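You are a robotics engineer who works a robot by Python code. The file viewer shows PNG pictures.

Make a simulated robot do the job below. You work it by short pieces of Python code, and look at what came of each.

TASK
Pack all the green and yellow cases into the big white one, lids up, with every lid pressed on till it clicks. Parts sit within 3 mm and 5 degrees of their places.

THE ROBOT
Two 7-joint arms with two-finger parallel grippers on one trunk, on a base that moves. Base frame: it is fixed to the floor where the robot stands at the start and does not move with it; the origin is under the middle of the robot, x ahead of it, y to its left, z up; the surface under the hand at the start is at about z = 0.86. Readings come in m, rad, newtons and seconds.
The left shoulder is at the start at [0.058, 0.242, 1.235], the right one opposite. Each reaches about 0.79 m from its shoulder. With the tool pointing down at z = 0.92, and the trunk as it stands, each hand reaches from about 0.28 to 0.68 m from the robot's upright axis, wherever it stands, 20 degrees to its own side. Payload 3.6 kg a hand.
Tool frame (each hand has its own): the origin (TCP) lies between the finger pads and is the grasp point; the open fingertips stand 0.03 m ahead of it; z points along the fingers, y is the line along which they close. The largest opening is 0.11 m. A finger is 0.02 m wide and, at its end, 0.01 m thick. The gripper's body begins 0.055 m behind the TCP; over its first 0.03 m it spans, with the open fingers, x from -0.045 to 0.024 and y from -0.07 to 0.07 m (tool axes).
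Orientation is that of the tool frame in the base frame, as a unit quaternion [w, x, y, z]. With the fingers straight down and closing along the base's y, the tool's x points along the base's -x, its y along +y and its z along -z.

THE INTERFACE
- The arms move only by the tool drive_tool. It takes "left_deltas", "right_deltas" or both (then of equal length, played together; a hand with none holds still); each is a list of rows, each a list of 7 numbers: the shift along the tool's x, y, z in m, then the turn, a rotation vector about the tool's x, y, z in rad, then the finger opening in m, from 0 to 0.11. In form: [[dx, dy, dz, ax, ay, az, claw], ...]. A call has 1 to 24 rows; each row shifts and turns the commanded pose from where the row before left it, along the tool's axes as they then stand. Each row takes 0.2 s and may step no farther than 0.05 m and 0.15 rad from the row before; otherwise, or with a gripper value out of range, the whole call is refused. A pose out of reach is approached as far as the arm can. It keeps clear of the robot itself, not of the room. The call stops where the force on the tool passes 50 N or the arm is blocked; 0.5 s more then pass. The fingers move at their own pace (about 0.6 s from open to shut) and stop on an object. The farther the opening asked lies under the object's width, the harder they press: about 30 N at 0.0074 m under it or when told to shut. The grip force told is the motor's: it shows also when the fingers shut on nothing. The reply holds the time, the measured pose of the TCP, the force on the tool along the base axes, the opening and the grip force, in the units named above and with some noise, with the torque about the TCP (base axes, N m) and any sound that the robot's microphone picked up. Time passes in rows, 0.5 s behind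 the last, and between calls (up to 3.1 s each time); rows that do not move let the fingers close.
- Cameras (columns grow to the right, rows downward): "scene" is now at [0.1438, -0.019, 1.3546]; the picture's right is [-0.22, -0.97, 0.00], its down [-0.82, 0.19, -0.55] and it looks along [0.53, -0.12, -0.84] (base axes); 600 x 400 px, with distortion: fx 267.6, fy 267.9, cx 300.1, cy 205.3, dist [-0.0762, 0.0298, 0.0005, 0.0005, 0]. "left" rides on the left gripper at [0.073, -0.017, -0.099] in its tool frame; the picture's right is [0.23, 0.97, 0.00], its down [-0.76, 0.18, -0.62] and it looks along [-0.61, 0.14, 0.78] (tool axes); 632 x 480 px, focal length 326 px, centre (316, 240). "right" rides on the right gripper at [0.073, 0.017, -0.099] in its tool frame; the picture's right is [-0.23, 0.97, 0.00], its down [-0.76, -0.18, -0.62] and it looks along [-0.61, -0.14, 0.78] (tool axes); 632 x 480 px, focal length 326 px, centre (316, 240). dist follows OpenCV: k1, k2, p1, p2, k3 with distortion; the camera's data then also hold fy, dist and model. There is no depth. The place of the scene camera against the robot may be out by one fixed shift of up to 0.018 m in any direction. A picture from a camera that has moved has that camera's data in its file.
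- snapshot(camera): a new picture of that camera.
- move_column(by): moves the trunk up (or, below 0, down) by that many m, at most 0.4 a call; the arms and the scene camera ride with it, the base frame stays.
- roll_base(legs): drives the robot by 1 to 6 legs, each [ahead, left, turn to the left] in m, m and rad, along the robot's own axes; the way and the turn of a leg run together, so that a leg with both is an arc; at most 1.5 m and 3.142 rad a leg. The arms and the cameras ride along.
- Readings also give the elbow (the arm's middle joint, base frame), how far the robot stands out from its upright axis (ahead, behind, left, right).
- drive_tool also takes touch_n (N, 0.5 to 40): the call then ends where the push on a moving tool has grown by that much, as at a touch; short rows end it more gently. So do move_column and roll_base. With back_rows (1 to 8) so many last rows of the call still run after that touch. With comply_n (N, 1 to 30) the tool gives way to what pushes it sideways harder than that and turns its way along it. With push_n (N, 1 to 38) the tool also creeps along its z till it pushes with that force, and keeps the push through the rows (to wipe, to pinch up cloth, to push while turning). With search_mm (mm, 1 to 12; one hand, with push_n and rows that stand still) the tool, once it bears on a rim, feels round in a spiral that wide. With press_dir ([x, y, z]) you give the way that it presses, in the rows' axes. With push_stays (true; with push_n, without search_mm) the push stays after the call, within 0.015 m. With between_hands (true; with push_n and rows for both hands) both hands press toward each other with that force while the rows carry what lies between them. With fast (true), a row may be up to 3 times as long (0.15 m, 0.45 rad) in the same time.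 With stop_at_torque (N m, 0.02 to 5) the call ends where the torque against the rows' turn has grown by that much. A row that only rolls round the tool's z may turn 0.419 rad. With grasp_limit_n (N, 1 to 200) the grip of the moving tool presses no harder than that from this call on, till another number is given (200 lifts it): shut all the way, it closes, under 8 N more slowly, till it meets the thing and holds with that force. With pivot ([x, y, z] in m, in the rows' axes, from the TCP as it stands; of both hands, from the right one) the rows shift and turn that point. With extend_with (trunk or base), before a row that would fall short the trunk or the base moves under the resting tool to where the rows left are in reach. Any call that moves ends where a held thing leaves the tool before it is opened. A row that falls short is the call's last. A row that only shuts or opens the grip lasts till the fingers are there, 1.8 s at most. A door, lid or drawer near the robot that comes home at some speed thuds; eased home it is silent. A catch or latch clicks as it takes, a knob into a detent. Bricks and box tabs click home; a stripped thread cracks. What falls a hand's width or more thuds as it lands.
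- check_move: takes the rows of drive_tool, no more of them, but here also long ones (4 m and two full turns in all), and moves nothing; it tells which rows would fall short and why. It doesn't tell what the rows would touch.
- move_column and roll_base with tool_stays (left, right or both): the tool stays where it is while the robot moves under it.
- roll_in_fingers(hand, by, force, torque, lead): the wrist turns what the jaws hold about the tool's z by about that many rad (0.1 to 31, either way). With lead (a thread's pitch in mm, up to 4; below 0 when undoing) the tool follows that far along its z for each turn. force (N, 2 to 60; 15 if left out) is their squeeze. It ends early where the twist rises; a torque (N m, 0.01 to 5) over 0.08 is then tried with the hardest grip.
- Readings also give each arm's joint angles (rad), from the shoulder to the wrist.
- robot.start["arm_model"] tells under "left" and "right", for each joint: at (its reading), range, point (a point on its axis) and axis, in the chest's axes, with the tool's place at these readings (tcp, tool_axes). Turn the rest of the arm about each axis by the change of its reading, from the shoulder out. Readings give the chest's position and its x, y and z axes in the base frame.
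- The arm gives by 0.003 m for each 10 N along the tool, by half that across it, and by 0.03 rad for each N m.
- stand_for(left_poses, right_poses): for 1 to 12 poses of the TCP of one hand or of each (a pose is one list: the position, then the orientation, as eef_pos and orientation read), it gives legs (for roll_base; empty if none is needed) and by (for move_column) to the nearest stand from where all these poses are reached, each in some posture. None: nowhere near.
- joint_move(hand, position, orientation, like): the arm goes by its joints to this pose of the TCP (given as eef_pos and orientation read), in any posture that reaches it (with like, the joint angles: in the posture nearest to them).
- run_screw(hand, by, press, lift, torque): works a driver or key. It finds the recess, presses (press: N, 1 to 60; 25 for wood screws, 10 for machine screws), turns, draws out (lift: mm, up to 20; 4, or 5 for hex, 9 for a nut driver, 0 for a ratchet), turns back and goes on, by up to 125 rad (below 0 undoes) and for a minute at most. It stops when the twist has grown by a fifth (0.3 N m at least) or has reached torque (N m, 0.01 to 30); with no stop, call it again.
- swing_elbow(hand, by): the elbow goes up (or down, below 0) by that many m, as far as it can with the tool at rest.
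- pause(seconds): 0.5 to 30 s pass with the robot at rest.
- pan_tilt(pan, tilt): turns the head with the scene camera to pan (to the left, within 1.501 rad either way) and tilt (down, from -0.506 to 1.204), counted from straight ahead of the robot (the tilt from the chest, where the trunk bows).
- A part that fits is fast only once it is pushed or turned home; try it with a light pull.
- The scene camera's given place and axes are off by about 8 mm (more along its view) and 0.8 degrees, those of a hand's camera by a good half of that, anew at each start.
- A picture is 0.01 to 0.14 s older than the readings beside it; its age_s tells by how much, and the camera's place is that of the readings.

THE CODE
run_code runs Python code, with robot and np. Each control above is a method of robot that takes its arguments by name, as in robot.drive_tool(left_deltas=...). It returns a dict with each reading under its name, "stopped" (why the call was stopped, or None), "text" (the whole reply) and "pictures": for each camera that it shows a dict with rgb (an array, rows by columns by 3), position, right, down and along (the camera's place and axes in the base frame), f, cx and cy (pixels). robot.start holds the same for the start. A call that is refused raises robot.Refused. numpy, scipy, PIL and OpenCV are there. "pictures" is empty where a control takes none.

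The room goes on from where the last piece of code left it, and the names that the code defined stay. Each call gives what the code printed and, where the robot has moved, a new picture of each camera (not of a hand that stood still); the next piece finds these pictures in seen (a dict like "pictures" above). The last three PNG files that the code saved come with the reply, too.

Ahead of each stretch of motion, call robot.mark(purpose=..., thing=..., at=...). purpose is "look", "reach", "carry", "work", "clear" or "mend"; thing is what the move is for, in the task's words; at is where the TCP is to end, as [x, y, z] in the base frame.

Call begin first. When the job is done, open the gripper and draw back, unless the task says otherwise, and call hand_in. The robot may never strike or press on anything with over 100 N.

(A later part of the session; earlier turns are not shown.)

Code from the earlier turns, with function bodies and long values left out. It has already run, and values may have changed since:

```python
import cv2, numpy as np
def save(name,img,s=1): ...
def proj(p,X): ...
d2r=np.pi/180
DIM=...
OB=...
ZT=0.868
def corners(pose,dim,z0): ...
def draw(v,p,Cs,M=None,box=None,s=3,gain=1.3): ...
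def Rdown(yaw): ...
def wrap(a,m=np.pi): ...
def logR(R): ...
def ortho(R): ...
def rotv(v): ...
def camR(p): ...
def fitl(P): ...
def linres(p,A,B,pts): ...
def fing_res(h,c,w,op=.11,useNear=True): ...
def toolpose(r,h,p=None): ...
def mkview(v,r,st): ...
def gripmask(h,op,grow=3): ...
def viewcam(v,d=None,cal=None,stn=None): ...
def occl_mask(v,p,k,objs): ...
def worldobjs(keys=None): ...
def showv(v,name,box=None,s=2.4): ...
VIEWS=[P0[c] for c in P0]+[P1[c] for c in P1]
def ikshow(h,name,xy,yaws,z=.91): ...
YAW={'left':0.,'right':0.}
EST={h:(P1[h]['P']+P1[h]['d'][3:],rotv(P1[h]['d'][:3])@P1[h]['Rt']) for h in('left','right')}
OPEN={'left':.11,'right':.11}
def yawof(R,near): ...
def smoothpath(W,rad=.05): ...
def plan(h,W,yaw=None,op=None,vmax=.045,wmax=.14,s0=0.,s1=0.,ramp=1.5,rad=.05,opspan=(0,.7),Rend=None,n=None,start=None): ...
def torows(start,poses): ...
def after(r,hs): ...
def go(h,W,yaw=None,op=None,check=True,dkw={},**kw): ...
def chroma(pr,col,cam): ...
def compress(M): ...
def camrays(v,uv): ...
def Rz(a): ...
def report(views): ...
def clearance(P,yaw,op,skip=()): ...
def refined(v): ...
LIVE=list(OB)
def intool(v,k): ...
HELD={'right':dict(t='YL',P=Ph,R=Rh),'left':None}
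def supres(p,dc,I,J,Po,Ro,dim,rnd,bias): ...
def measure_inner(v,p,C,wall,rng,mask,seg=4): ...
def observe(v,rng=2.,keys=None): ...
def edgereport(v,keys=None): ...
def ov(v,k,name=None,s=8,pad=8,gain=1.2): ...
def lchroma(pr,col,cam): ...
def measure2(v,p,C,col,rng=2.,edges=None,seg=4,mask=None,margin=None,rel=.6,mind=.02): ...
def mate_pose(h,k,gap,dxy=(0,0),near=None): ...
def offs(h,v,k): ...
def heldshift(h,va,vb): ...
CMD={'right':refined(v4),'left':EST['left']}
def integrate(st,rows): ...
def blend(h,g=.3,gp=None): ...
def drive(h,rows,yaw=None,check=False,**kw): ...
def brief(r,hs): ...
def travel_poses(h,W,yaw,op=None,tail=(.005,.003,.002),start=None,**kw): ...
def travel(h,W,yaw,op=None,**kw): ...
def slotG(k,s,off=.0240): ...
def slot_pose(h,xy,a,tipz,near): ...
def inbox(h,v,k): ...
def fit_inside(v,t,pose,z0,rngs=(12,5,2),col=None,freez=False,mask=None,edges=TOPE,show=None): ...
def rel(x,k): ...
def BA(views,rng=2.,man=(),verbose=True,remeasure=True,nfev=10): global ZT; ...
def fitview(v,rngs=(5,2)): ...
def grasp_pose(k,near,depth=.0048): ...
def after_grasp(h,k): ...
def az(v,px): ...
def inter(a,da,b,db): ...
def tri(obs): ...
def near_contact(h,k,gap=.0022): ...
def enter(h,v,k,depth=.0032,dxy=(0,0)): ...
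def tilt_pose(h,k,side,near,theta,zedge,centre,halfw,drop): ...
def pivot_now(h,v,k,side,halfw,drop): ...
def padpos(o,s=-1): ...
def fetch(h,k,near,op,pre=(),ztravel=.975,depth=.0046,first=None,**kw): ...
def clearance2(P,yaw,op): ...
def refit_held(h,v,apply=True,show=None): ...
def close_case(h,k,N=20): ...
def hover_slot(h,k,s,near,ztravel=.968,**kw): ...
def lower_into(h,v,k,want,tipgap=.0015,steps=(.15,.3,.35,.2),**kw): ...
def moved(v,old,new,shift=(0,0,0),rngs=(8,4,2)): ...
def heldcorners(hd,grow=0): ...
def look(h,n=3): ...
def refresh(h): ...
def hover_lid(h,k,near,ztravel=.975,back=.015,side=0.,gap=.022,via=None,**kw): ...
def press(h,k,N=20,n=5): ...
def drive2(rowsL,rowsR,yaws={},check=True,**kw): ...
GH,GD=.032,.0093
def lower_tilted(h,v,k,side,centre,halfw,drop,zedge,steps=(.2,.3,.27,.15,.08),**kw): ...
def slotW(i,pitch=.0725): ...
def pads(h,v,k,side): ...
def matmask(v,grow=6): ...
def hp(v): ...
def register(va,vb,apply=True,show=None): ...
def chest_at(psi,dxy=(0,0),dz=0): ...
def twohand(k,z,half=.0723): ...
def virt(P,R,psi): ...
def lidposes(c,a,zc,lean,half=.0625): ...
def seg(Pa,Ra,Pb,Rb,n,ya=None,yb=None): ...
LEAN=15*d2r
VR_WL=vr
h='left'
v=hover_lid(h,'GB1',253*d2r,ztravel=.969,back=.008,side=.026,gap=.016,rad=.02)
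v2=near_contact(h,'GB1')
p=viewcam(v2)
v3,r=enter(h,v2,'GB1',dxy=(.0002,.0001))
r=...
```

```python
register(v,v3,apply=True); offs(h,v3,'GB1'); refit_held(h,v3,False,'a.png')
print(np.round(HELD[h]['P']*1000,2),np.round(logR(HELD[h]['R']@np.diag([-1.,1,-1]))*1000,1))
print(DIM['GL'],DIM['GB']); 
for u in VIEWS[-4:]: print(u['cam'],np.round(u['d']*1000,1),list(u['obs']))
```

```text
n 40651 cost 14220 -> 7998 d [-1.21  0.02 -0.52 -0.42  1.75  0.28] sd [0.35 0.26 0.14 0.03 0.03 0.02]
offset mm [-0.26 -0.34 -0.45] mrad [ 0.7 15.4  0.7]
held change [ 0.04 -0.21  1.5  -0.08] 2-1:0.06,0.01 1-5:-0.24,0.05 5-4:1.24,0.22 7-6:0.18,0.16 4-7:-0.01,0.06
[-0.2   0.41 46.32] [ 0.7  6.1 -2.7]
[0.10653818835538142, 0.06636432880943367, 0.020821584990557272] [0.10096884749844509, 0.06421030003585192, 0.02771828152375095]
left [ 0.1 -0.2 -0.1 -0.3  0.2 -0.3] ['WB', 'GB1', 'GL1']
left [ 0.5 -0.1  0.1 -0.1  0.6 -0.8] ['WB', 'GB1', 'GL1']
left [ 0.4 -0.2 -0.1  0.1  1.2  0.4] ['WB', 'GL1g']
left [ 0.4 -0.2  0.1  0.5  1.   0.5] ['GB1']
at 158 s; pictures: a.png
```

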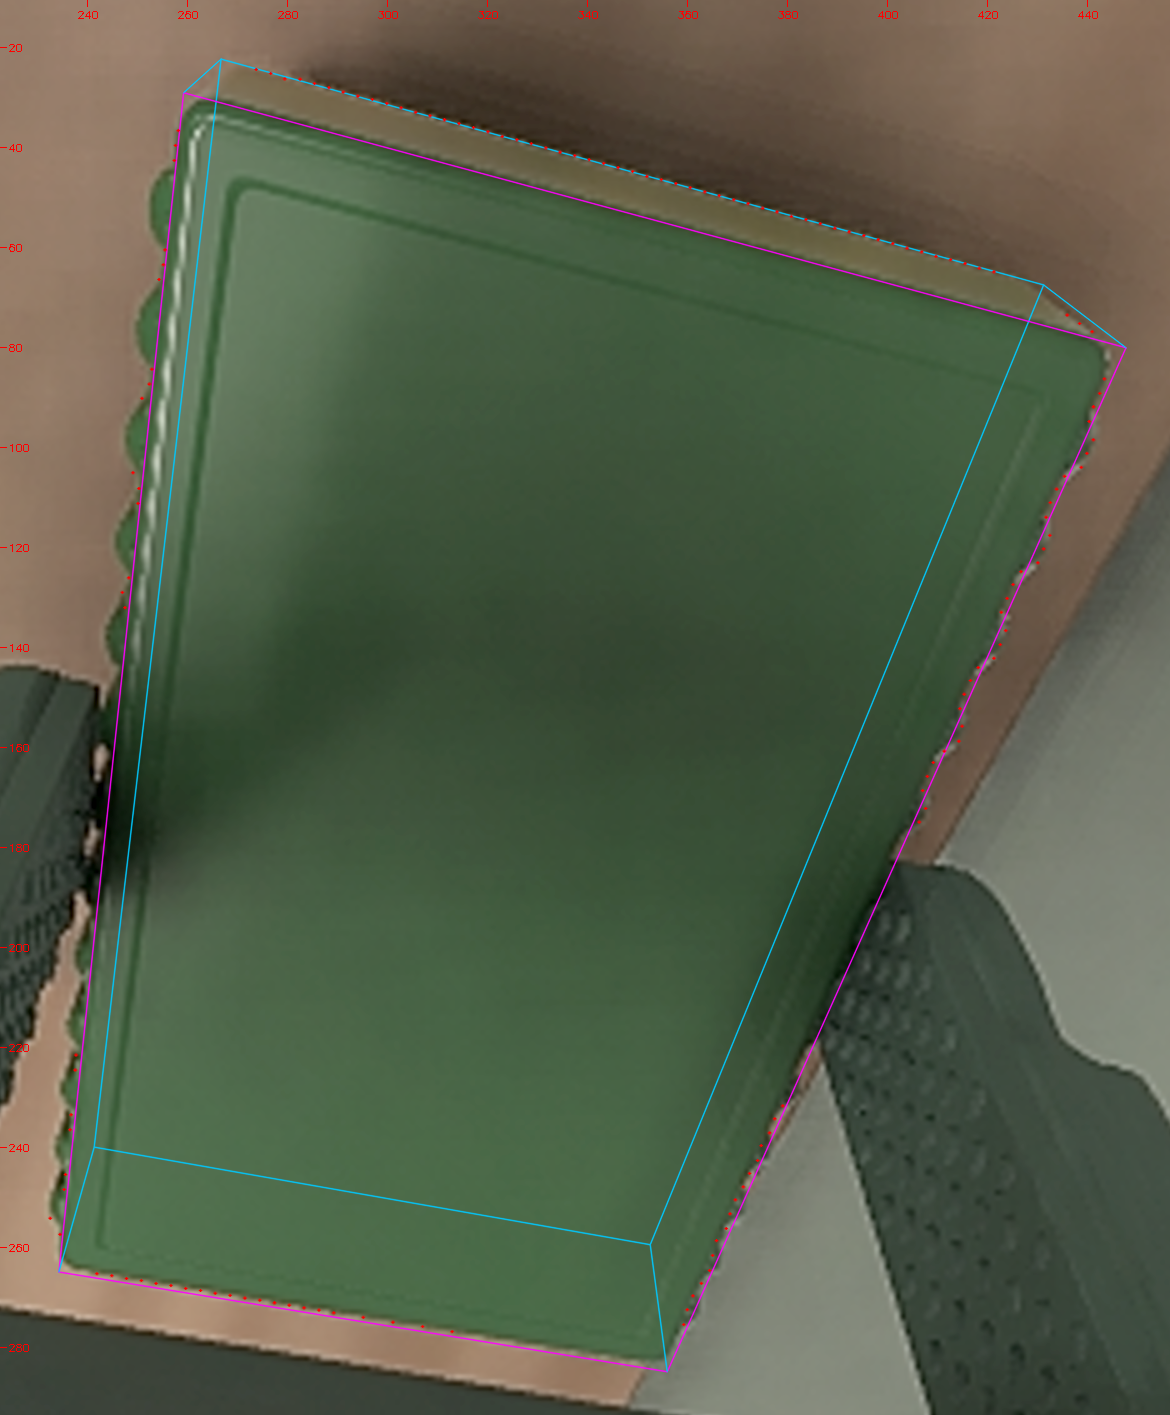

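```python
robot.mark(purpose='work',thing='green lid',at=(EST[h][0]-[0,0,.018]).tolist())
r=drive(h,[[-.0003,0,-.0028,0,0,0,0.],[-.0004,-.00015,0,0,0,0,0.],[0,0,.0016,0,0,0,0.],[0,0,.0022,0,0,0,0.]])
v3=look(h); register(v,v3); offs(h,v3,'GB1')
if abs(r[h+'_contact_force'][2])<3:
    v4,r=press(h,'GB1',22,7); register(v,v4); offs(h,v4,'GB1')
VIEWS[:]=[u for u in VIEWS if u['obs'] or u['cam']=='scene']
```

```text
t 158.7 stopped=None
 left P[0.6855, -0.0203, 0.94] F[0.3, -0.3, 0.6] T[0.03, -0.02, -0.03] op 0.0690 gf 30.2 q[1.78, 0.51, -1.33, 1.28, -2.44, 2.2, 1.9]
  est-cmd mm [ 1.2  2.1 -0.4] mrad [ 0.9 -0.4  1.6]
n 40098 cost 8521 -> 8217 d [ 2.72 -2.91 -1.28 -0.59 -0.26  0.1 ] sd [0.37 0.27 0.14 0.03 0.03 0.02]
offset mm [ 0.   -1.04 -4.85] mrad [1.1 0.2 1.5]
t 160.3 stopped=None
 left P[0.6852, -0.0213, 0.9253] F[1.4, -0.7, 22.1] T[0.26, 0.06, -0.01] op 0.0690 gf 30.0 q[1.75, 0.51, -1.33, 1.28, -2.45, 2.17, 1.91]
  >> left_mean force: [1.01, -0.01, 10.82]
  >> heard: snap
  est-cmd mm [  0.6   0.5 -15. ] mrad [ 3.  -3.5  1.2]
view d [0. 0. 0. 0. 0. 0.] ZT 0.8705 {}
  seen-cmd mm [ 0.9 -0.5  0.4]
offset mm [  0.04  -2.06 -18.84] mrad [2.1 0.7 3. ]
held change [ 0.03 -0.19  1.39  0.64] 2-1:-0.00,0.01 1-5:-0.20,0.02 5-4:1.20,0.72 7-6:0.17,0.16 4-7:-0.07,-0.03
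n 41608 cost 19857 -> 11084 d [-2.05 -5.06 -2.99 -2.1   0.08  0.82] sd [0.34 0.25 0.14 0.03 0.02 0.02]
offset mm [  0.59  -0.19 -18.02] mrad [ 7.5  1.2 -0. ]
at 160 s; pictures: scene, left
```

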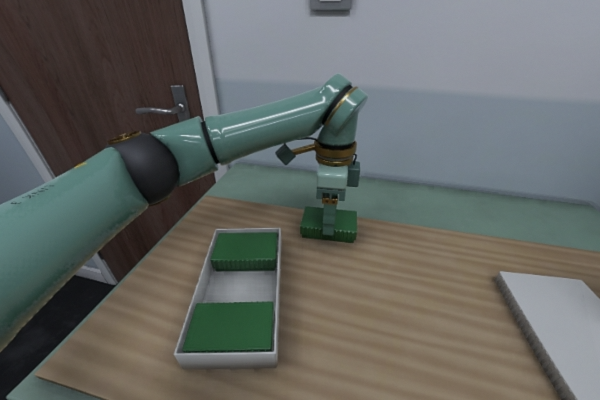

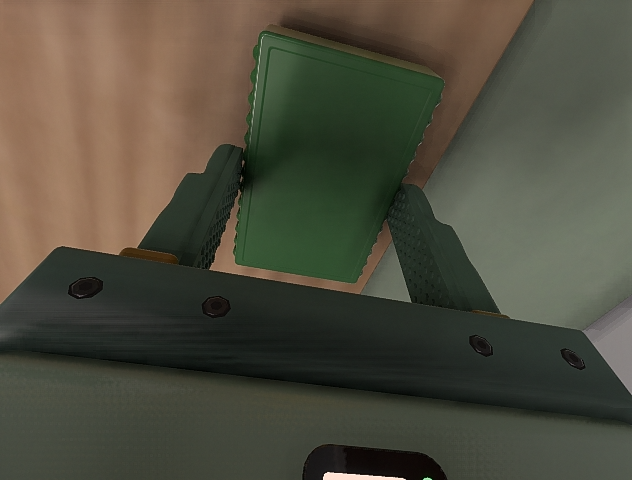

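```python
LIVE.remove('GB1'); HELD[h]['fixed']=True; hd=HELD[h]; hd['P']=hd['P']+[0,-.0002,0]
yaw=264*d2r+wrap(OB['WB'][2]+np.pi/2-264*d2r); R=Rdown(yaw)@np.diag([-1.,1,-1])@hd['R'].T; yaw=yawof(R,yaw)
Pt=np.r_[OB['WB'][:2],ZT+DIM['WB'][2]+.006+GD]-R@hd['P']; P=CMD[h][0]; zt=.985; print(Pt,yaw/d2r,P)
robot.mark(purpose='carry',thing='green case',at=[Pt[0],Pt[1],ZT+.0367+.03])
r=travel(h,[[P[0],P[1],zt],[Pt[0],Pt[1],zt],Pt],yaw,Rend=R,s0=.03,s1=.01,rad=.028,tail=(.003,.002))
v=look(h); fitview(v,(6,3,2)); edgereport(v,['WB']); inbox(h,v,'WB'); refit_held(h,v,False); showv(v,'a.png')
```

```text
[0.55122261 0.14658984 0.96964401] 264.40740557038663 [ 0.6858656  -0.02166393  0.91771585]
10 rows
t 162.5 stopped=None
 left P[0.5502, 0.147, 0.9683] F[-0.2, 0.5, -0.8] T[-0.01, 0.0, 0.01] op 0.0690 gf 30.1 q[1.68, 1.03, -1.11, 2.25, -2.33, 2.39, 2.42]
  est-cmd mm [-1.   0.4 -1.3] mrad [ 3.2 -2.6  0. ]
view d [-0.3  0.5  0.6  0.2  0.8  0.4] ZT 0.8705 {'WB': 6}
  seen-cmd mm [-0.1  0.7 -1.1]
WB 0-4:0.09,0.04(w4.1) 6-5:0.05,-0.05(w5.4) 7-6:0.16,-0.12(w4.7) 8-9:0.07,0.14(w5.2) 1-0:0.03,0.05(w5.4) 4-7:0.06,-0.17(w5.3)
in WB [-0.45  0.96 51.41] yaw mrad 0.0 tilt [-1.1 -2.7] tip over rim 30.2
held change [ 0.01  0.    0.69 -0.14] 5-4:0.09,0.11 7-6:0.27,0.34 2-1:0.03,-0.01 4-7:0.00,0.04
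at 163 s; pictures: scene, left, a.png
```

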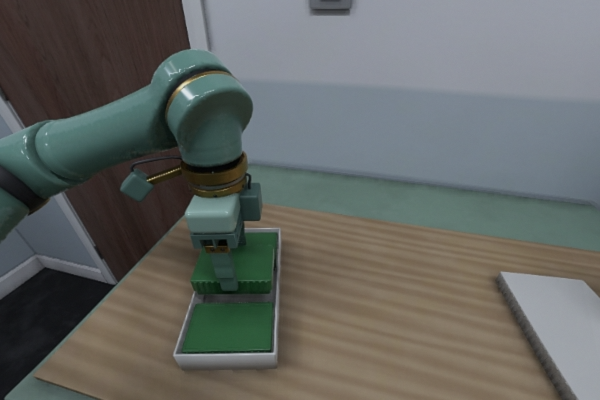

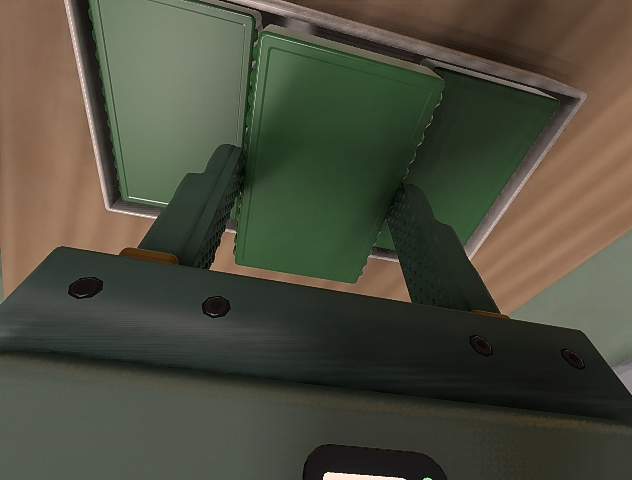

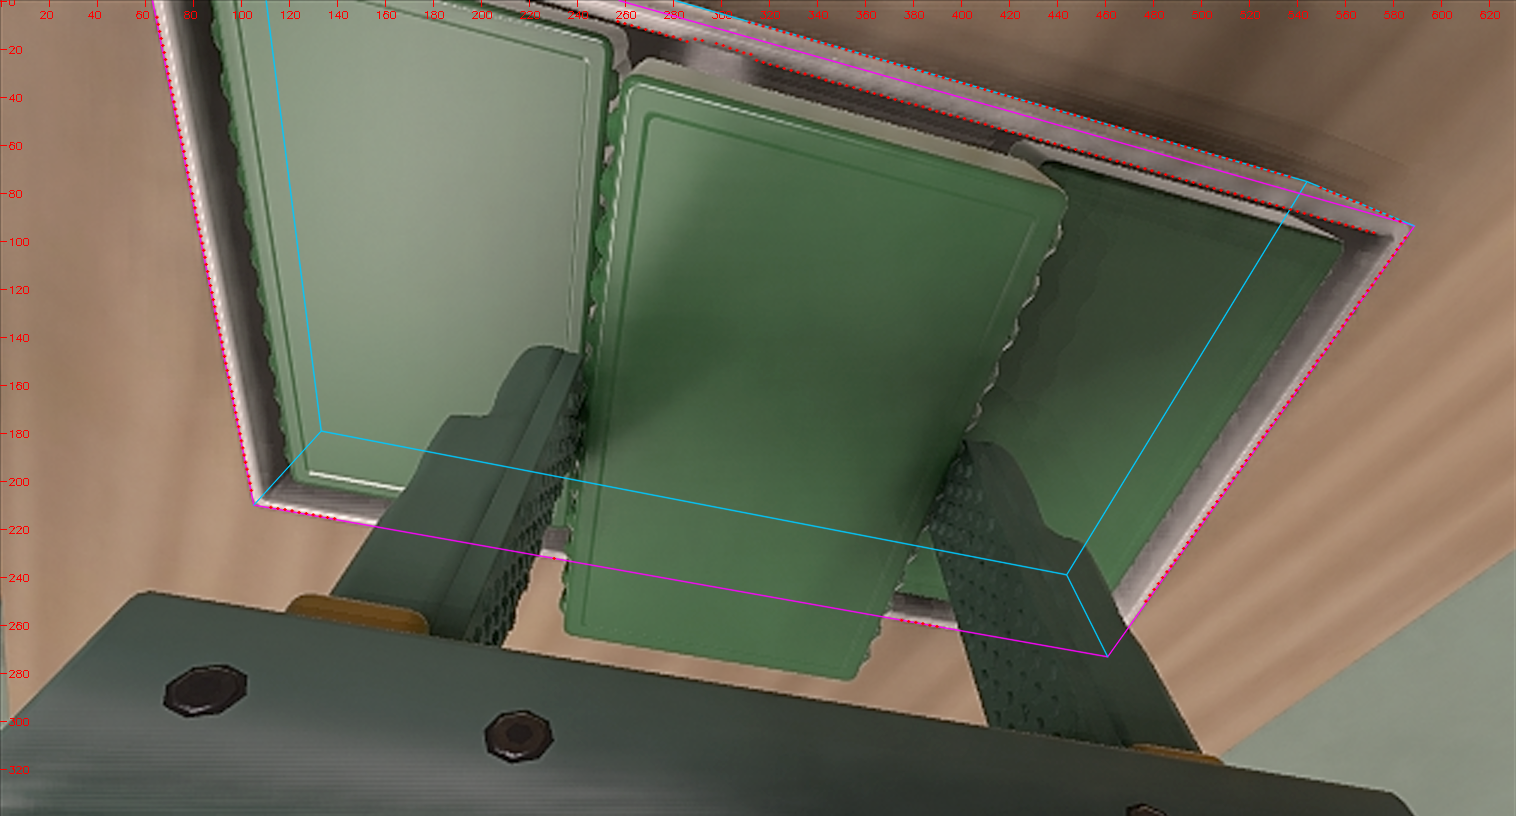

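```python
blend(h,.3,1.); r=lower_into(h,v,'WB',(0.,.0002),tipgap=-.0008,steps=(.2,.3,.27,.15,.08),grasp_limit_n=6)
v=look(h); fitview(v,(4,2)); edgereport(v,['WB']); inbox(h,v,'WB'); refit_held(h,v,False)
```

```text
in WB [-0.45  0.96 51.41] yaw mrad 0.0 tilt [-1.1 -2.7] tip over rim 30.2
t 163.9 stopped=None
 left P[0.5504, 0.1449, 0.9391] F[0.3, -0.2, -0.2] T[-0.01, 0.04, -0.03] op 0.0697 gf 7.3 q[1.59, 1.04, -1.12, 2.27, -2.36, 2.32, 2.46]
  est-cmd mm [-0.8 -1.7  1.9] mrad [ 3.1 -0.4  0. ]
view d [-0.4  0.2  0.5 -0.3  0.4 -0.1] ZT 0.8705 {'WB': 5}
  seen-cmd mm [-0.5 -0.3  0.4]
WB 0-4:0.05,0.03(w4.6) 6-5:0.06,-0.05(w5.4) 8-9:0.16,0.02(w5.1) 1-0:0.04,0.02(w5.5) 4-7:0.06,-0.07(w4.9)
in WB [-0.7  -0.64 21.42] yaw mrad 0.2 tilt [-1.2 -3.7] tip over rim 0.2
held change [-0.01 -0.06  2.4   0.  ] 2-1:0.00,0.12 1-5:-0.10,-0.06 5-4:0.36,-0.12 7-6:0.17,0.21 4-7:0.02,0.08
at 164 s; pictures: scene, left
```

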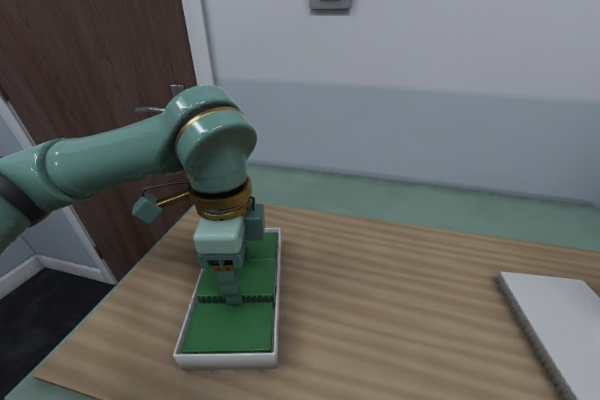

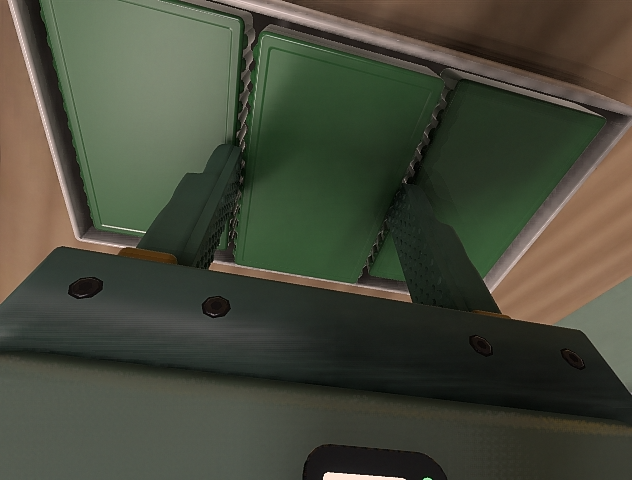

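```python
robot.mark(purpose='clear',thing='green case',at=(CMD[h][0]-[0,0,.0012]).tolist())
r=drive(h,[[.0004,.0005,.0012,0,0,0,0.],[0,0,0,0,0,0,.078]]); HELD[h]=None
v=look(h); fitview(v,(4,2)); edgereport(v,['WB']); G3=[]
for i in(-1,0,1):
    x,res=fit_inside(v,'GL',slotW(i,.0735),ZT+.013,rngs=(6,3,2),freez=True); print(i,rel(x,'WB'),round((x[3]-ZT)*1000,1),res); G3.append(x)
save('a.png',draw(v,viewcam(v),[corners(x,DIM['GL'],x[3]) for x in G3],None,(0,0,632,340),2.4))
```

```text
t 164.9 stopped=None
 left P[0.55, 0.1452, 0.9352] F[-0.6, -0.7, 0.8] T[0.01, -0.02, -0.06] op 0.0779 gf 0.2 q[1.58, 1.04, -1.12, 2.27, -2.36, 2.31, 2.46]
  est-cmd mm [-1.5 -1.2 -1.4] mrad [ 2.2 -0.3  0. ]
view d [ 0.3  0.1  0.8 -0.2  0.6  0.1] ZT 0.8705 {'WB': 5}
  seen-cmd mm [-0.4  0.1 -0.3]
WB 0-4:-0.04,0.03(w4.6) 6-5:0.10,-0.08(w5.4) 8-9:0.01,0.01(w4.9) 1-0:0.02,-0.01(w5.4) 4-7:0.03,-0.03(w4.8)
-1 (array([-72.2,   0.6]), np.float64(-0.0)) 13.3 [ 0.01  0.42  0.12  0.01 -0.07  0.05 -0.12 -0.27]
0 (array([-0.3,  0.3]), np.float64(-0.3)) 13.5 [ 0.37  0.51 -0.13  0.25  0.07 -0.08 -0.   -0.01]
1 (array([71.5,  0.5]), np.float64(0.0)) 13.7 [ 1.74  1.63  0.06  0.15 -1.12 -1.16 -0.07 -0.14]
at 165 s; pictures: scene, left, a.png
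```

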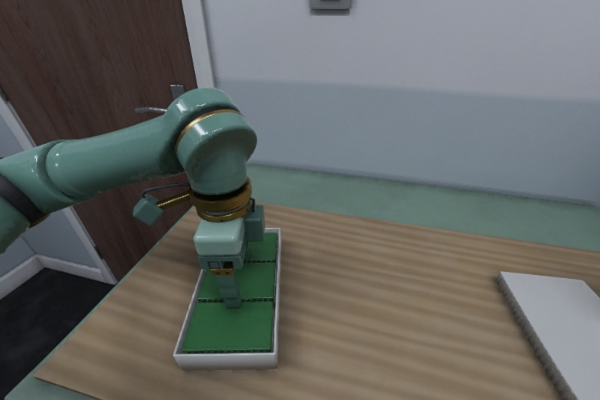

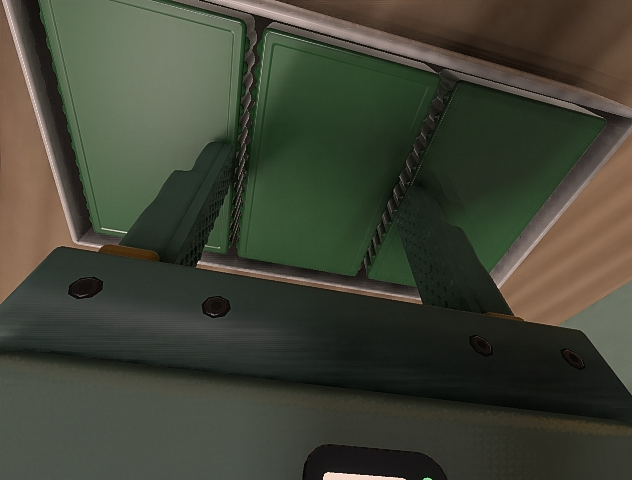

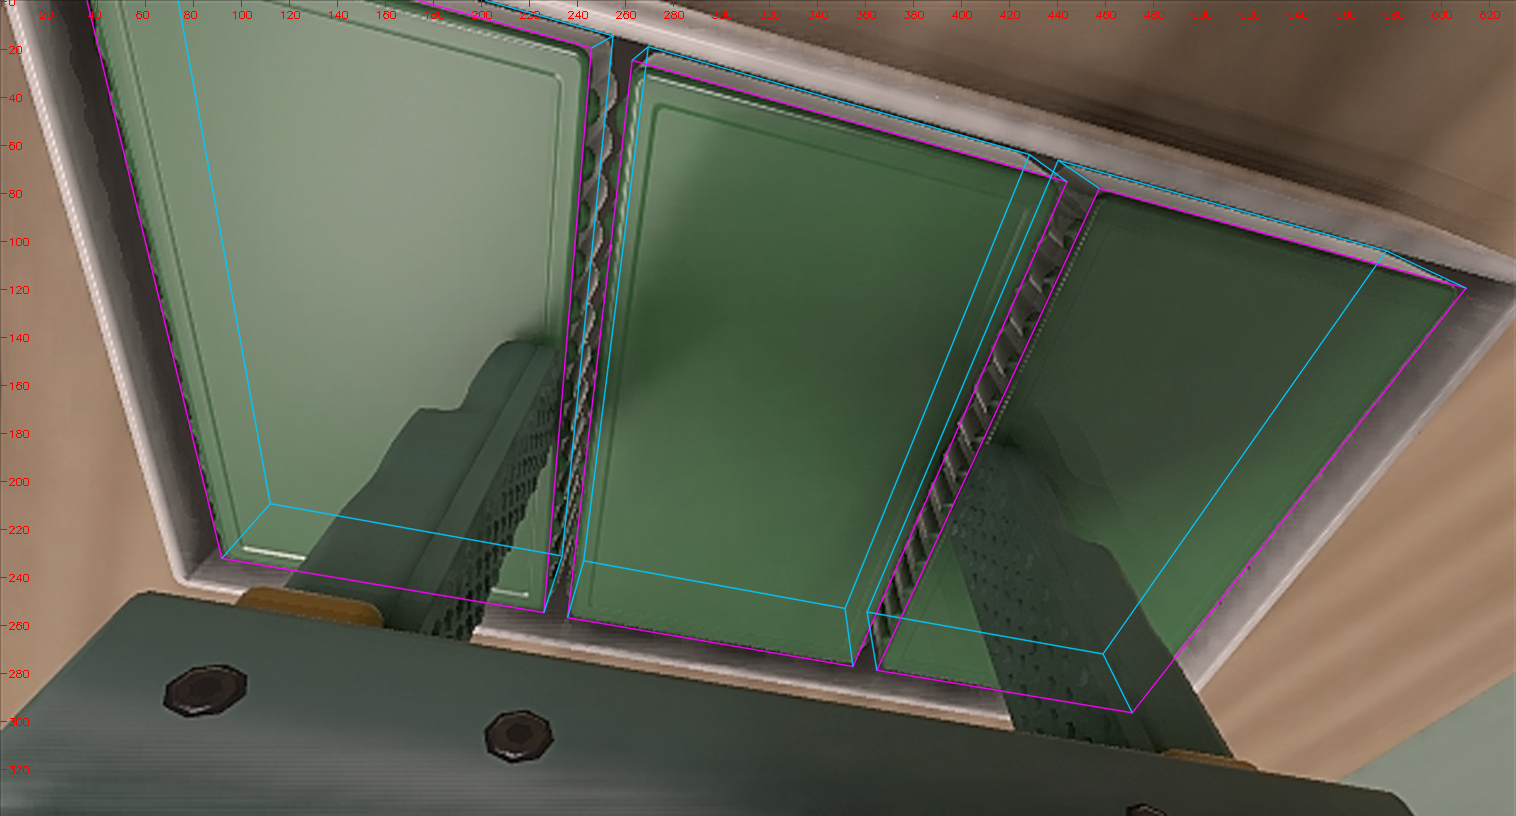

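```python
def rect(v,k,z,x0,x1,y0,y1,res=.0002,img=None):
    xs=np.arange(x0,x1,res); ys=np.arange(y1,y0,-res); X,Y=np.meshgrid(xs,ys); Q=Rz(OB[k][2])[0]
    W=np.stack([X,Y,np.zeros_like(X)],-1)@Q.T+[OB[k][0],OB[k][1],z]; uv=proj(viewcam(v),W).astype(np.float32)
    return cv2.remap((v['fl'] if img is None else img).astype(np.float32),uv[...,0],uv[...,1],cv2.INTER_CUBIC),xs,ys
def showrect(im,xs,ys,name,gain=1.5,step=.01):
    o=np.clip(255*(np.clip(im,0,255)/255.)**(1/gain),0,255).astype(np.uint8).copy(); res=xs[1]-xs[0]
    for x in np.arange(np.ceil(xs[0]/step)*step,xs[-1],step):
        c=int(round((x-xs[0])/res)); cv2.line(o,(c,0),(c,8),(255,0,0),1); cv2.putText(o,'%d'%round(x*1000),(c-10,20),0,.38,(255,0,0),1)
    for y in np.arange(np.ceil(ys[-1]/step)*step,ys[0],step):
        c=int(round((ys[0]-y)/res)); cv2.line(o,(0,c),(8,c),(255,0,0),1); cv2.putText(o,'%d'%round(y*1000),(10,c+4),0,.38,(255,0,0),1)
    save(name,o)
v8=look(h,8); v8['d']=v['d'].copy(); v8['P'],v8['Rt']=v['P'],v['Rt']
im,xs,ys=rect(v8,'WB',ZT+.0341,-.125,.125,-.066,.066,.00016); showrect(im,xs,ys,'a.png',1.8)
```

```text
at 165 s; pictures: a.png
```

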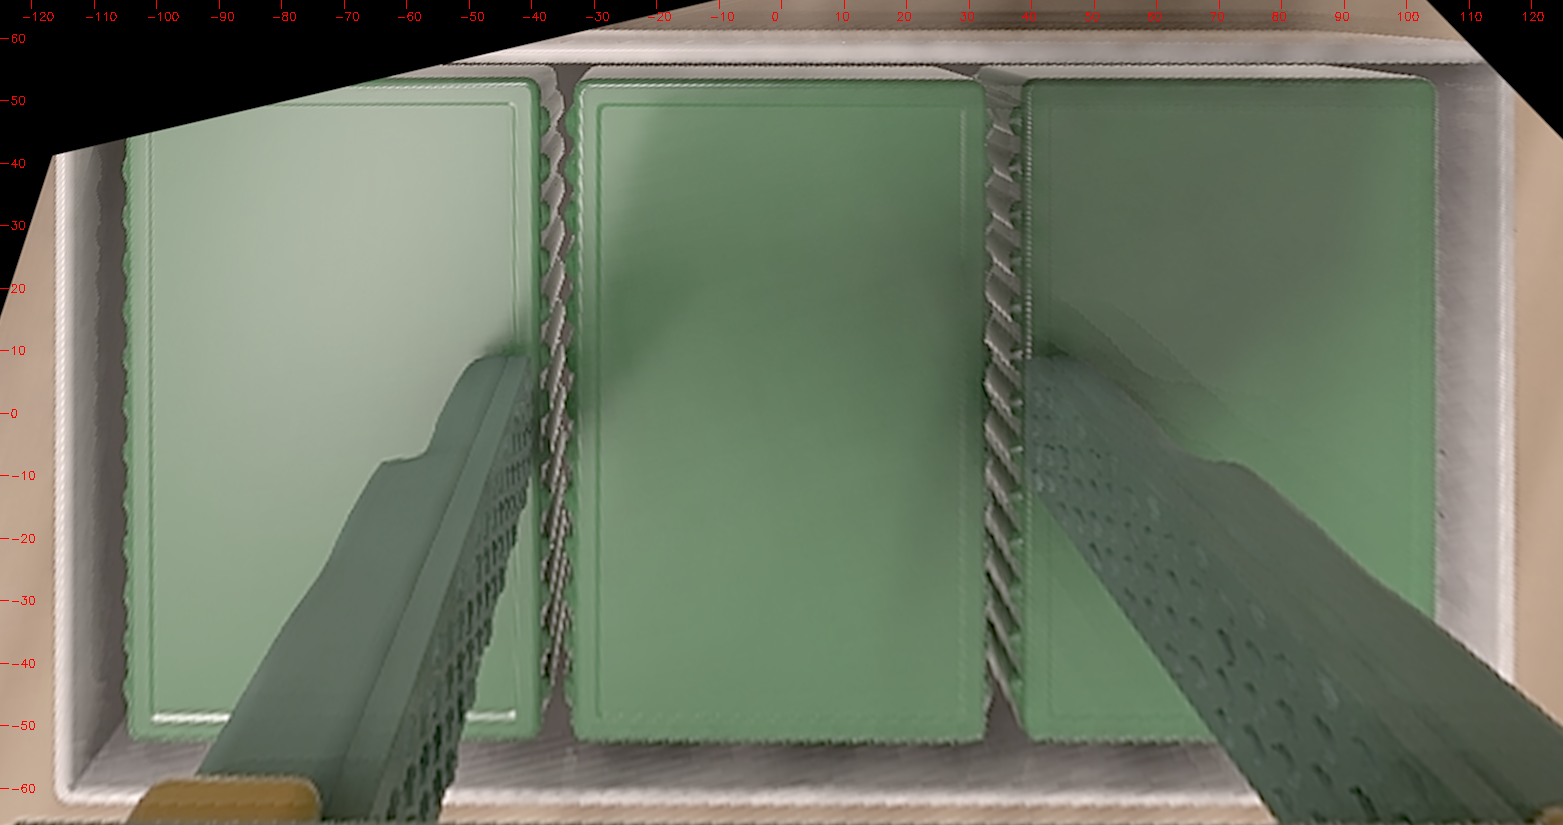

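```python
for i,u in enumerate(VIEWS):
    if u['cam']!='scene' and 'WB' in u['obs']: print(i,u['cam'],np.round(u['P'],3),len(u['obs']['WB'][1])//2,np.round(u['d']*1000,1), u['held'] and u['held']['t'] if 'held' in u else None)
```

```text
1 right [ 0.332 -0.103  1.216] 6 [-0.4 -0.3  0.3 -0.1  0.3 -0.2] None
2 left [0.314 0.15  1.209] 3 [-0.2 -1.  -0.9  0.1  0.1  1.2] None
4 right [0.399 0.088 1.066] 4 [-0.1 -0.5 -0.8 -0.1  0.3  0.2] None
5 left [0.384 0.341 1.06 ] 2 [-0.3  0.  -0.5 -0.9 -0.7  0.1] None
27 right [ 0.667 -0.13   0.909] 1 [-1.3  0.3  0.2 -0.2 -0.8 -0.5] None
40 right [0.611 0.139 0.974] 4 [ 0.6 -0.1 -0.9 -0.7 -0.4  0.1] GL
41 right [0.611 0.14  0.933] 4 [-0.1  0.8  0.5  0.   0.6 -0.1] GL
42 right [0.611 0.141 0.932] 4 [-0.1 -0.5 -0.5 -0.7 -0.3 -0.4] None
43 right [0.611 0.141 0.932] 4 [ 0.  -0.  -0.1 -0.8 -0.2 -0.2] None
44 right [0.611 0.141 0.932] 4 [ 0.   0.  -0.2 -0.8 -0.2 -0.2] None
45 right [0.611 0.14  0.932] 4 [ 0.   0.2 -0.2 -0.8 -0.1 -0.2] None
46 right [0.729 0.077 0.908] 2 [-0.   0.3  0.4 -0.7 -0.5  0.4] None
47 right [0.497 0.311 0.947] 2 [-0.3  0.5  0.5  0.4  0.2  0.2] YL
56 right [0.489 0.152 0.975] 5 [-0.2 -0.3  0.5  1.3  0.4 -0.3] GL
57 right [0.487 0.154 0.935] 5 [-0.  -0.2 -0.3  0.8 -0.8 -0.4] GL
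58 right [0.487 0.152 0.934] 5 [-0.   0.   0.3  0.5  0.6 -0. ] None
59 right [ 0.651 -0.1    0.984] 1 [ 0.  -1.2  1.   0.2 -1.7 -0.6] None
63 left [0.783 0.237 0.934] 2 [-0.5  0.  -0.4 -0.3 -0.9  0.7] None
69 left [ 0.68  -0.042  0.949] 4 [ 0.2  0.1  0.6  0.3 -0.4 -0.8] YL
70 left [ 0.679 -0.045  0.93 ] 2 [ 0.1 -0.4  0.5  0.2  0.5  0.2] YL
71 left [ 0.679 -0.045  0.93 ] 2 [ 0.1 -0.2  0.4  0.   0.5  0.3] None
73 left [0.644 0.268 0.946] 5 [-1.4  0.   0.  -0.   0.2  0.1] YL
74 left [0.655 0.275 0.927] 2 [-0.5 -0.3 -0.2  0.2  0.1  0.3] YL
75 left [0.656 0.274 0.922] 2 [ 0.1 -0.  -0.1 -0.1  0.2 -0.2] YL
76 left [0.693 0.002 0.944] 2 [ 0.5  0.   0.3 -0.2  0.3  0.7] YL
77 left [0.691 0.001 0.933] 1 [ 0.1 -0.2 -0.2 -0.3  0.1 -0.3] YL
78 left [0.692 0.001 0.932] 1 [ 0.4 -0.1 -0.  -0.1  0.5 -0.8] None
79 left [ 0.546 -0.014  0.916] 2 [ 0.4 -0.2 -0.2  0.1  1.1  0.3] None
81 left [0.551 0.147 0.968] 6 [-0.3  0.5  0.4  0.3  0.7  0.4] GL
82 left [0.551 0.145 0.938] 5 [-0.4  0.2  0.4 -0.2  0.3 -0.1] GL
83 left [0.551 0.146 0.936] 5 [ 0.3  0.1  0.8 -0.2  0.6  0.1] None
at 165 s; pictures: none, as the robot has not moved
```

```python
ims=[]
for i in (45,56,58,81,82,83):
    im,xs,ys=rect(VIEWS[i],'WB',ZT+.0337,-.125,.125,.012,.040,.00016) if i not in(56,) else rect(VIEWS[i],'WB',ZT+.0337,-.125,.125,-.056,-.028,.00016)
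    ims.append(im)
im=np.concatenate(ims,0); showrect(im,xs,ys,'a.png',1.6)
def groove(u,x0,y0,y1,z=.0337,w=.0035):
    im,xs,ys=rect(u,'WB',ZT+z,x0-w,x0+w,y0,y1,.0001); pr=im.mean((0,2)); pr=pr-np.polyval(np.polyfit(xs,pr,1),xs); return xs,pr
import itertools
for i,x0s,yy in((45,(44,102.5),(.015,.045)),(58,(-102.5,-44),(.015,.045)),(83,(-101,-43,-29,29,43,101),(.022,.042))):
    for x0 in x0s:
        xs,pr=groove(VIEWS[i],x0/1000,*yy,w=.0025); print(i,x0,'min %.2f max %.2f'%(xs[pr.argmin()]*1000,xs[pr.argmax()]*1000),np.round([pr.min(),pr.max()],1))
```

```text
45 44 min 44.50 max 41.70 [-16.2  23.1]
45 102.5 min 103.70 max 102.80 [-1.4  4.6]
58 -102.5 min -102.50 max -103.10 [-11.2  15.5]
58 -44 min -44.10 max -41.70 [-7.5  5.3]
83 -101 min -101.30 max -101.90 [-25.1  17.7]
83 -43 min -42.90 max -42.40 [-28.2  10.5]
83 -29 min -29.30 max -30.10 [-29.2  10.7]
83 29 min 28.50 max 29.10 [-2.1  6.1]
83 43 min 40.50 max 43.70 [-1.9  1. ]
83 101 min 103.50 max 102.00 [-1.1  1.5]
at 165 s; pictures: a.png
```

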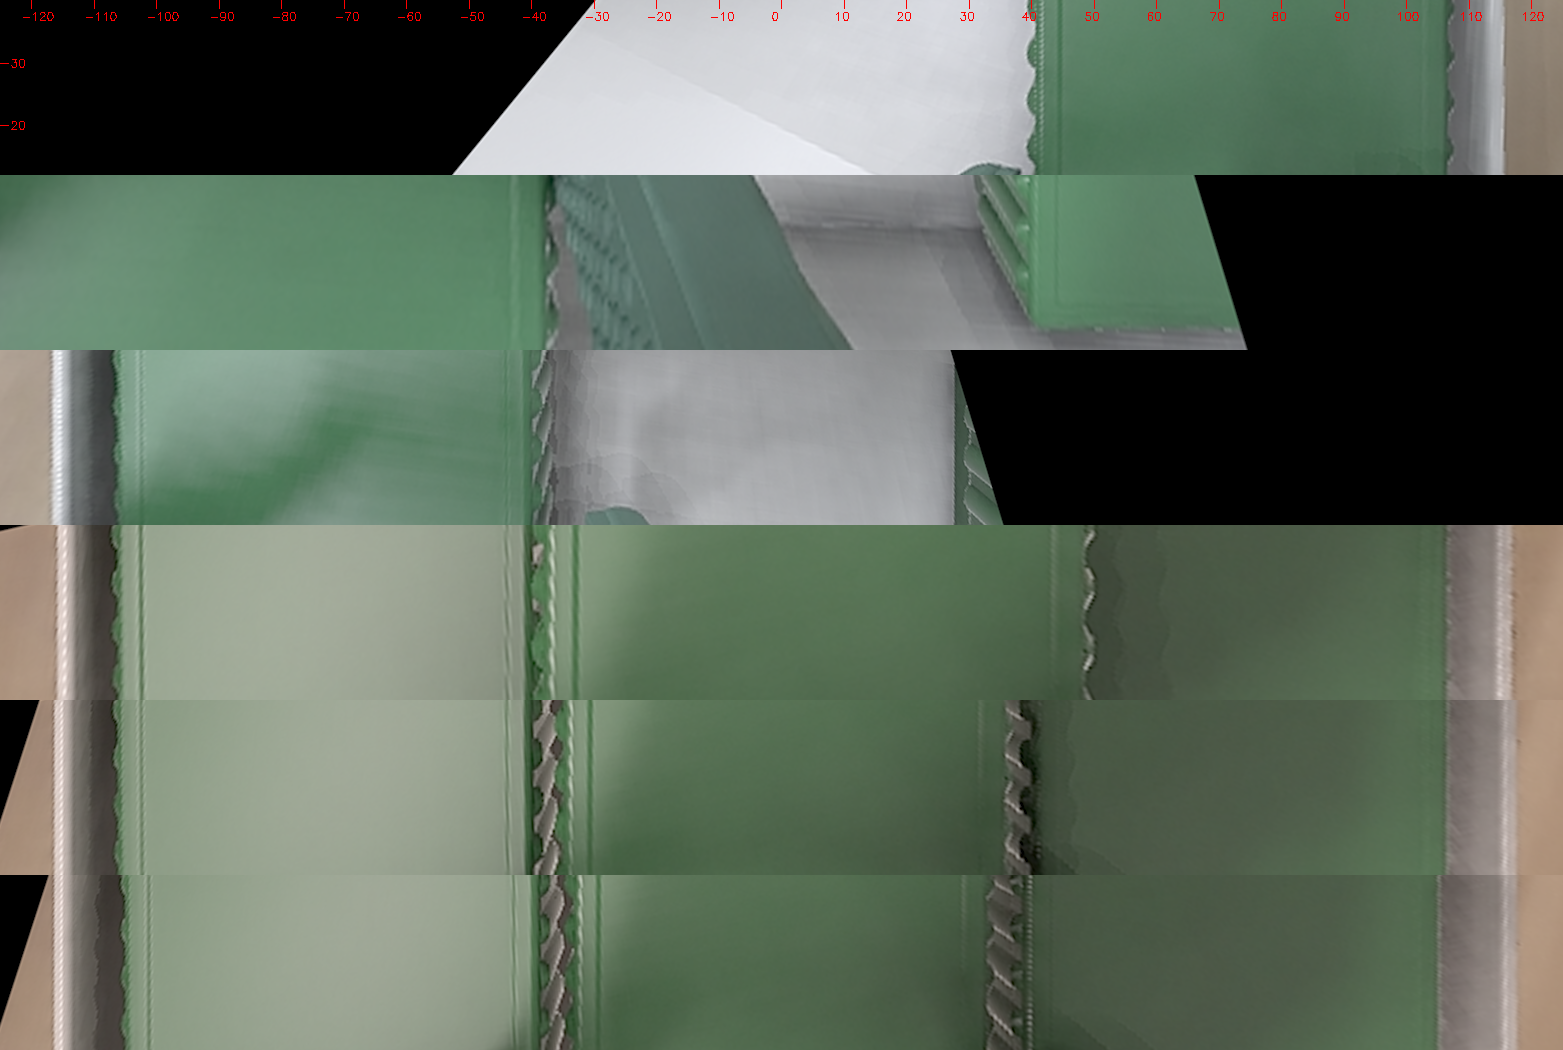

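```python
HH=('left','right'); ZC=.0135
for g in HH: print(g,np.round(CMD[g][0],4),np.round(EST[g][0],4),YAW[g]/d2r,OPEN[g])
EST['right']=refined(VR_WL); CMD['right']=EST['right']; blend('left',.3,1.)
A=lidposes(OB['WL'][:2],OB['WL'][2],ZT+ZC,LEAN,half=.0628+.007)
yL=OB['WL'][2]+1.5*np.pi; yR=OB['WL'][2]-1.5*np.pi
P=CMD['left'][0]; PL,RL=A['left']; PR,RR=A['right']; zt=.985
pl,_=travel_poses('left',[[P[0],P[1],zt],[PL[0],PL[1],zt],PL],yL,.10,Rend=RL,s0=.03,s1=.04,rad=.04,tail=(.008,.004),opspan=(.15,.6))
pr,_=travel_poses('right',[PR+[0,0,.04],PR],yR,.10,Rend=RR,tail=(.008,.004),vmax=.02,s1=.02)
rowsL=torows(CMD['left'],pl); rowsR=torows(CMD['right'],pr); rowsR=[[0,0,0,0,0,0,.10]]*(len(rowsL)-len(rowsR))+rowsR
print(len(rowsL),len(rowsR)); print(np.round([p[0] for p in pl],3)); print(np.round([p[0] for p in pr],3))
print(robot.check_move(left_deltas=rowsL,right_deltas=rowsR)['text'])
# whole sequence in long rows
A0=lidposes(OB['WL'][:2],OB['WL'][2],ZT+ZC,LEAN,half=.060); B=lidposes(OB['WB'][:2],OB['WB'][2],ZT+.015+ZC,LEAN,half=.060); rows={}
for g in HH:
    Pa,Ra=A0[g]; Pb,Rb=B[g]; up=np.array([0,0,.07]); c=CMD[g]
    po=seg(c[0],c[1],c[0]+[0,0,.04],c[1],1)+seg(c[0]+[0,0,.04],c[1],Pa+up,Ra,6)+seg(Pa+up,Ra,Pa,Ra,1)+seg(Pa,Ra,Pa+up,Ra,1)+seg(Pa+up,Ra,Pb+[0,0,.05],Rb,8)+seg(Pb+[0,0,.05],Rb,Pb,Rb,1)
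    rows[g]=torows(c,po)
print(robot.check_move(left_deltas=rows['left'],right_deltas=rows['right'])['text'])
```

```text
left [0.551  0.1461 0.9362] [0.5506 0.1462 0.9359] 264.4086183804767 0.078
right [ 0.3676 -0.3881  0.9823] [ 0.3673 -0.388   0.9831] -286.35577744737196 0.1
14 14
[[ 0.551  0.146  0.95 ]
 [ 0.544  0.127  0.982]
 [ 0.528  0.085  0.985]
 [ 0.512  0.043  0.985]
 [ 0.497  0.001  0.985]
 [ 0.481 -0.041  0.985]
 [ 0.465 -0.083  0.985]
 [ 0.449 -0.125  0.985]
 [ 0.434 -0.168  0.985]
 [ 0.419 -0.207  0.974]
 [ 0.416 -0.216  0.936]
 [ 0.416 -0.216  0.922]
 [ 0.416 -0.216  0.914]
 [ 0.416 -0.216  0.91 ]]
[[ 0.367 -0.388  0.978]
 [ 0.367 -0.386  0.963]
 [ 0.367 -0.384  0.943]
 [ 0.367 -0.383  0.928]
 [ 0.367 -0.383  0.922]
 [ 0.367 -0.383  0.914]
 [ 0.367 -0.383  0.91 ]]
every row is in reach
every row is in reach
at 165 s; pictures: scene
```

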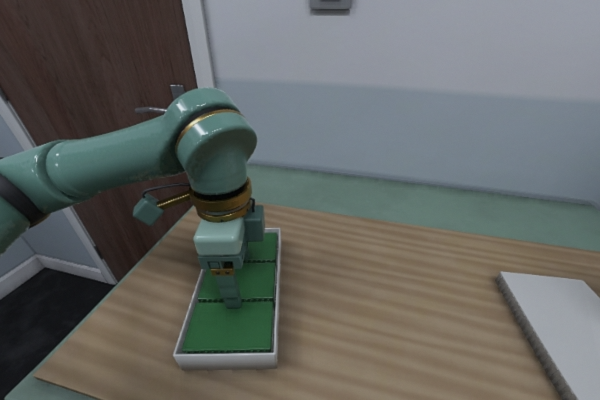

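```python
robot.mark(purpose='reach',thing='white lid',at=PL.tolist())
r=drive2(rowsL,rowsR,{'left':yL,'right':yR},check=False)
V={}
for g in HH:
    V[g]=look(g,5); fitview(V[g],(5,3,2)); edgereport(V[g]); showv(V[g],g+'.png')
print(np.round(OB['WL'],4)); report([])
```

```text
t 168.5 stopped=None
 left P[0.4167, -0.2175, 0.9108] F[0.0, 0.0, -0.2] T[0.0, -0.02, -0.01] op 0.0996 gf 0.3 q[1.58, -0.09, -1.2, 1.34, -2.59, 1.98, 2.6]
 right P[0.3666, -0.3819, 0.9107] F[-0.2, -0.2, -0.2] T[-0.02, -0.01, 0.05] op 0.1005 gf 0.1 q[1.55, 0.8, -1.09, 1.42, -2.32, 2.2, 1.04]
left est-cmd mm [ 1.  -1.7  0.4] mrad [-1.1  3.5  1.4]
right est-cmd mm [-0.9  1.1  0.3] mrad [ 2.4  2.8 -3.8]
view d [ 0.2  0.4  0.1 -0.1  1.5  0.4] ZT 0.8705 {'WL': 4}
  seen-cmd mm [1.9 0.1 0.3]
WL 1-0:-0.33,-0.24(w2.8) 0-4:-0.03,-0.07(w3.3) 5-1:-0.17,0.20(w1.9) 6-5:-0.04,-0.03(w4.7)
view d [-0.   0.2 -0.4  0.3 -0.7 -0.1] ZT 0.8705 {'WL': 4}
  seen-cmd mm [0.1 0.2 0.4]
WL 3-2:-0.10,-0.05(w3.4) 2-6:-0.12,0.36(w1.7) 6-5:0.01,-0.03(w4.9) 7-3:0.02,-0.05(w4.3)
[ 0.3916 -0.2995 -0.2807]
{'WB': [227.5, 118.5, 37.5], 'WL': [234.1, 124.7, 21.8], 'GB': [101.0, 64.2, 27.7], 'GL': [106.5, 66.4, 20.8], 'YB': [50.7, 40.9, 16.4], 'YL': [55.4, 45.4, 12.8]}
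{'scene': [8.9, 2.3, -0.9, 13.6, 18.5, 5.1], 'left': [2.6, 4.3, -0.6, -2.1, 3.3, 1.9], 'right': [-5.7, 9.5, -4.1, 1.9, -0.5, 11.0]} [np.float64(0.01926487039368696)] {0: [0.1, 0.7, 0.0], 1: [0.7, 0.2, -0.1], 2: [0.0, 0.0, 0.0]}
{'WB': [0.39, 0.92, 1.33, 0.0, 2.86], 'WL': [1.14, 0.52, 1.5, 0.54, 0.0], 'GB': [0.48, 1.11, 2.25, 0.0, 2.18], 'GL': [1.11, 0.37, 1.8, 0.59, -0.0], 'YB': [0.17, 1.02, 2.05, -0.0, 1.88], 'YL': [1.12, 0.64, 1.53, 0.06, -0.0]} {'left': np.float64(0.02), 'right': np.float64(0.02), 'scene': np.float64(0.04)}
at 169 s; pictures: scene, right, left, left.png, right.png
```

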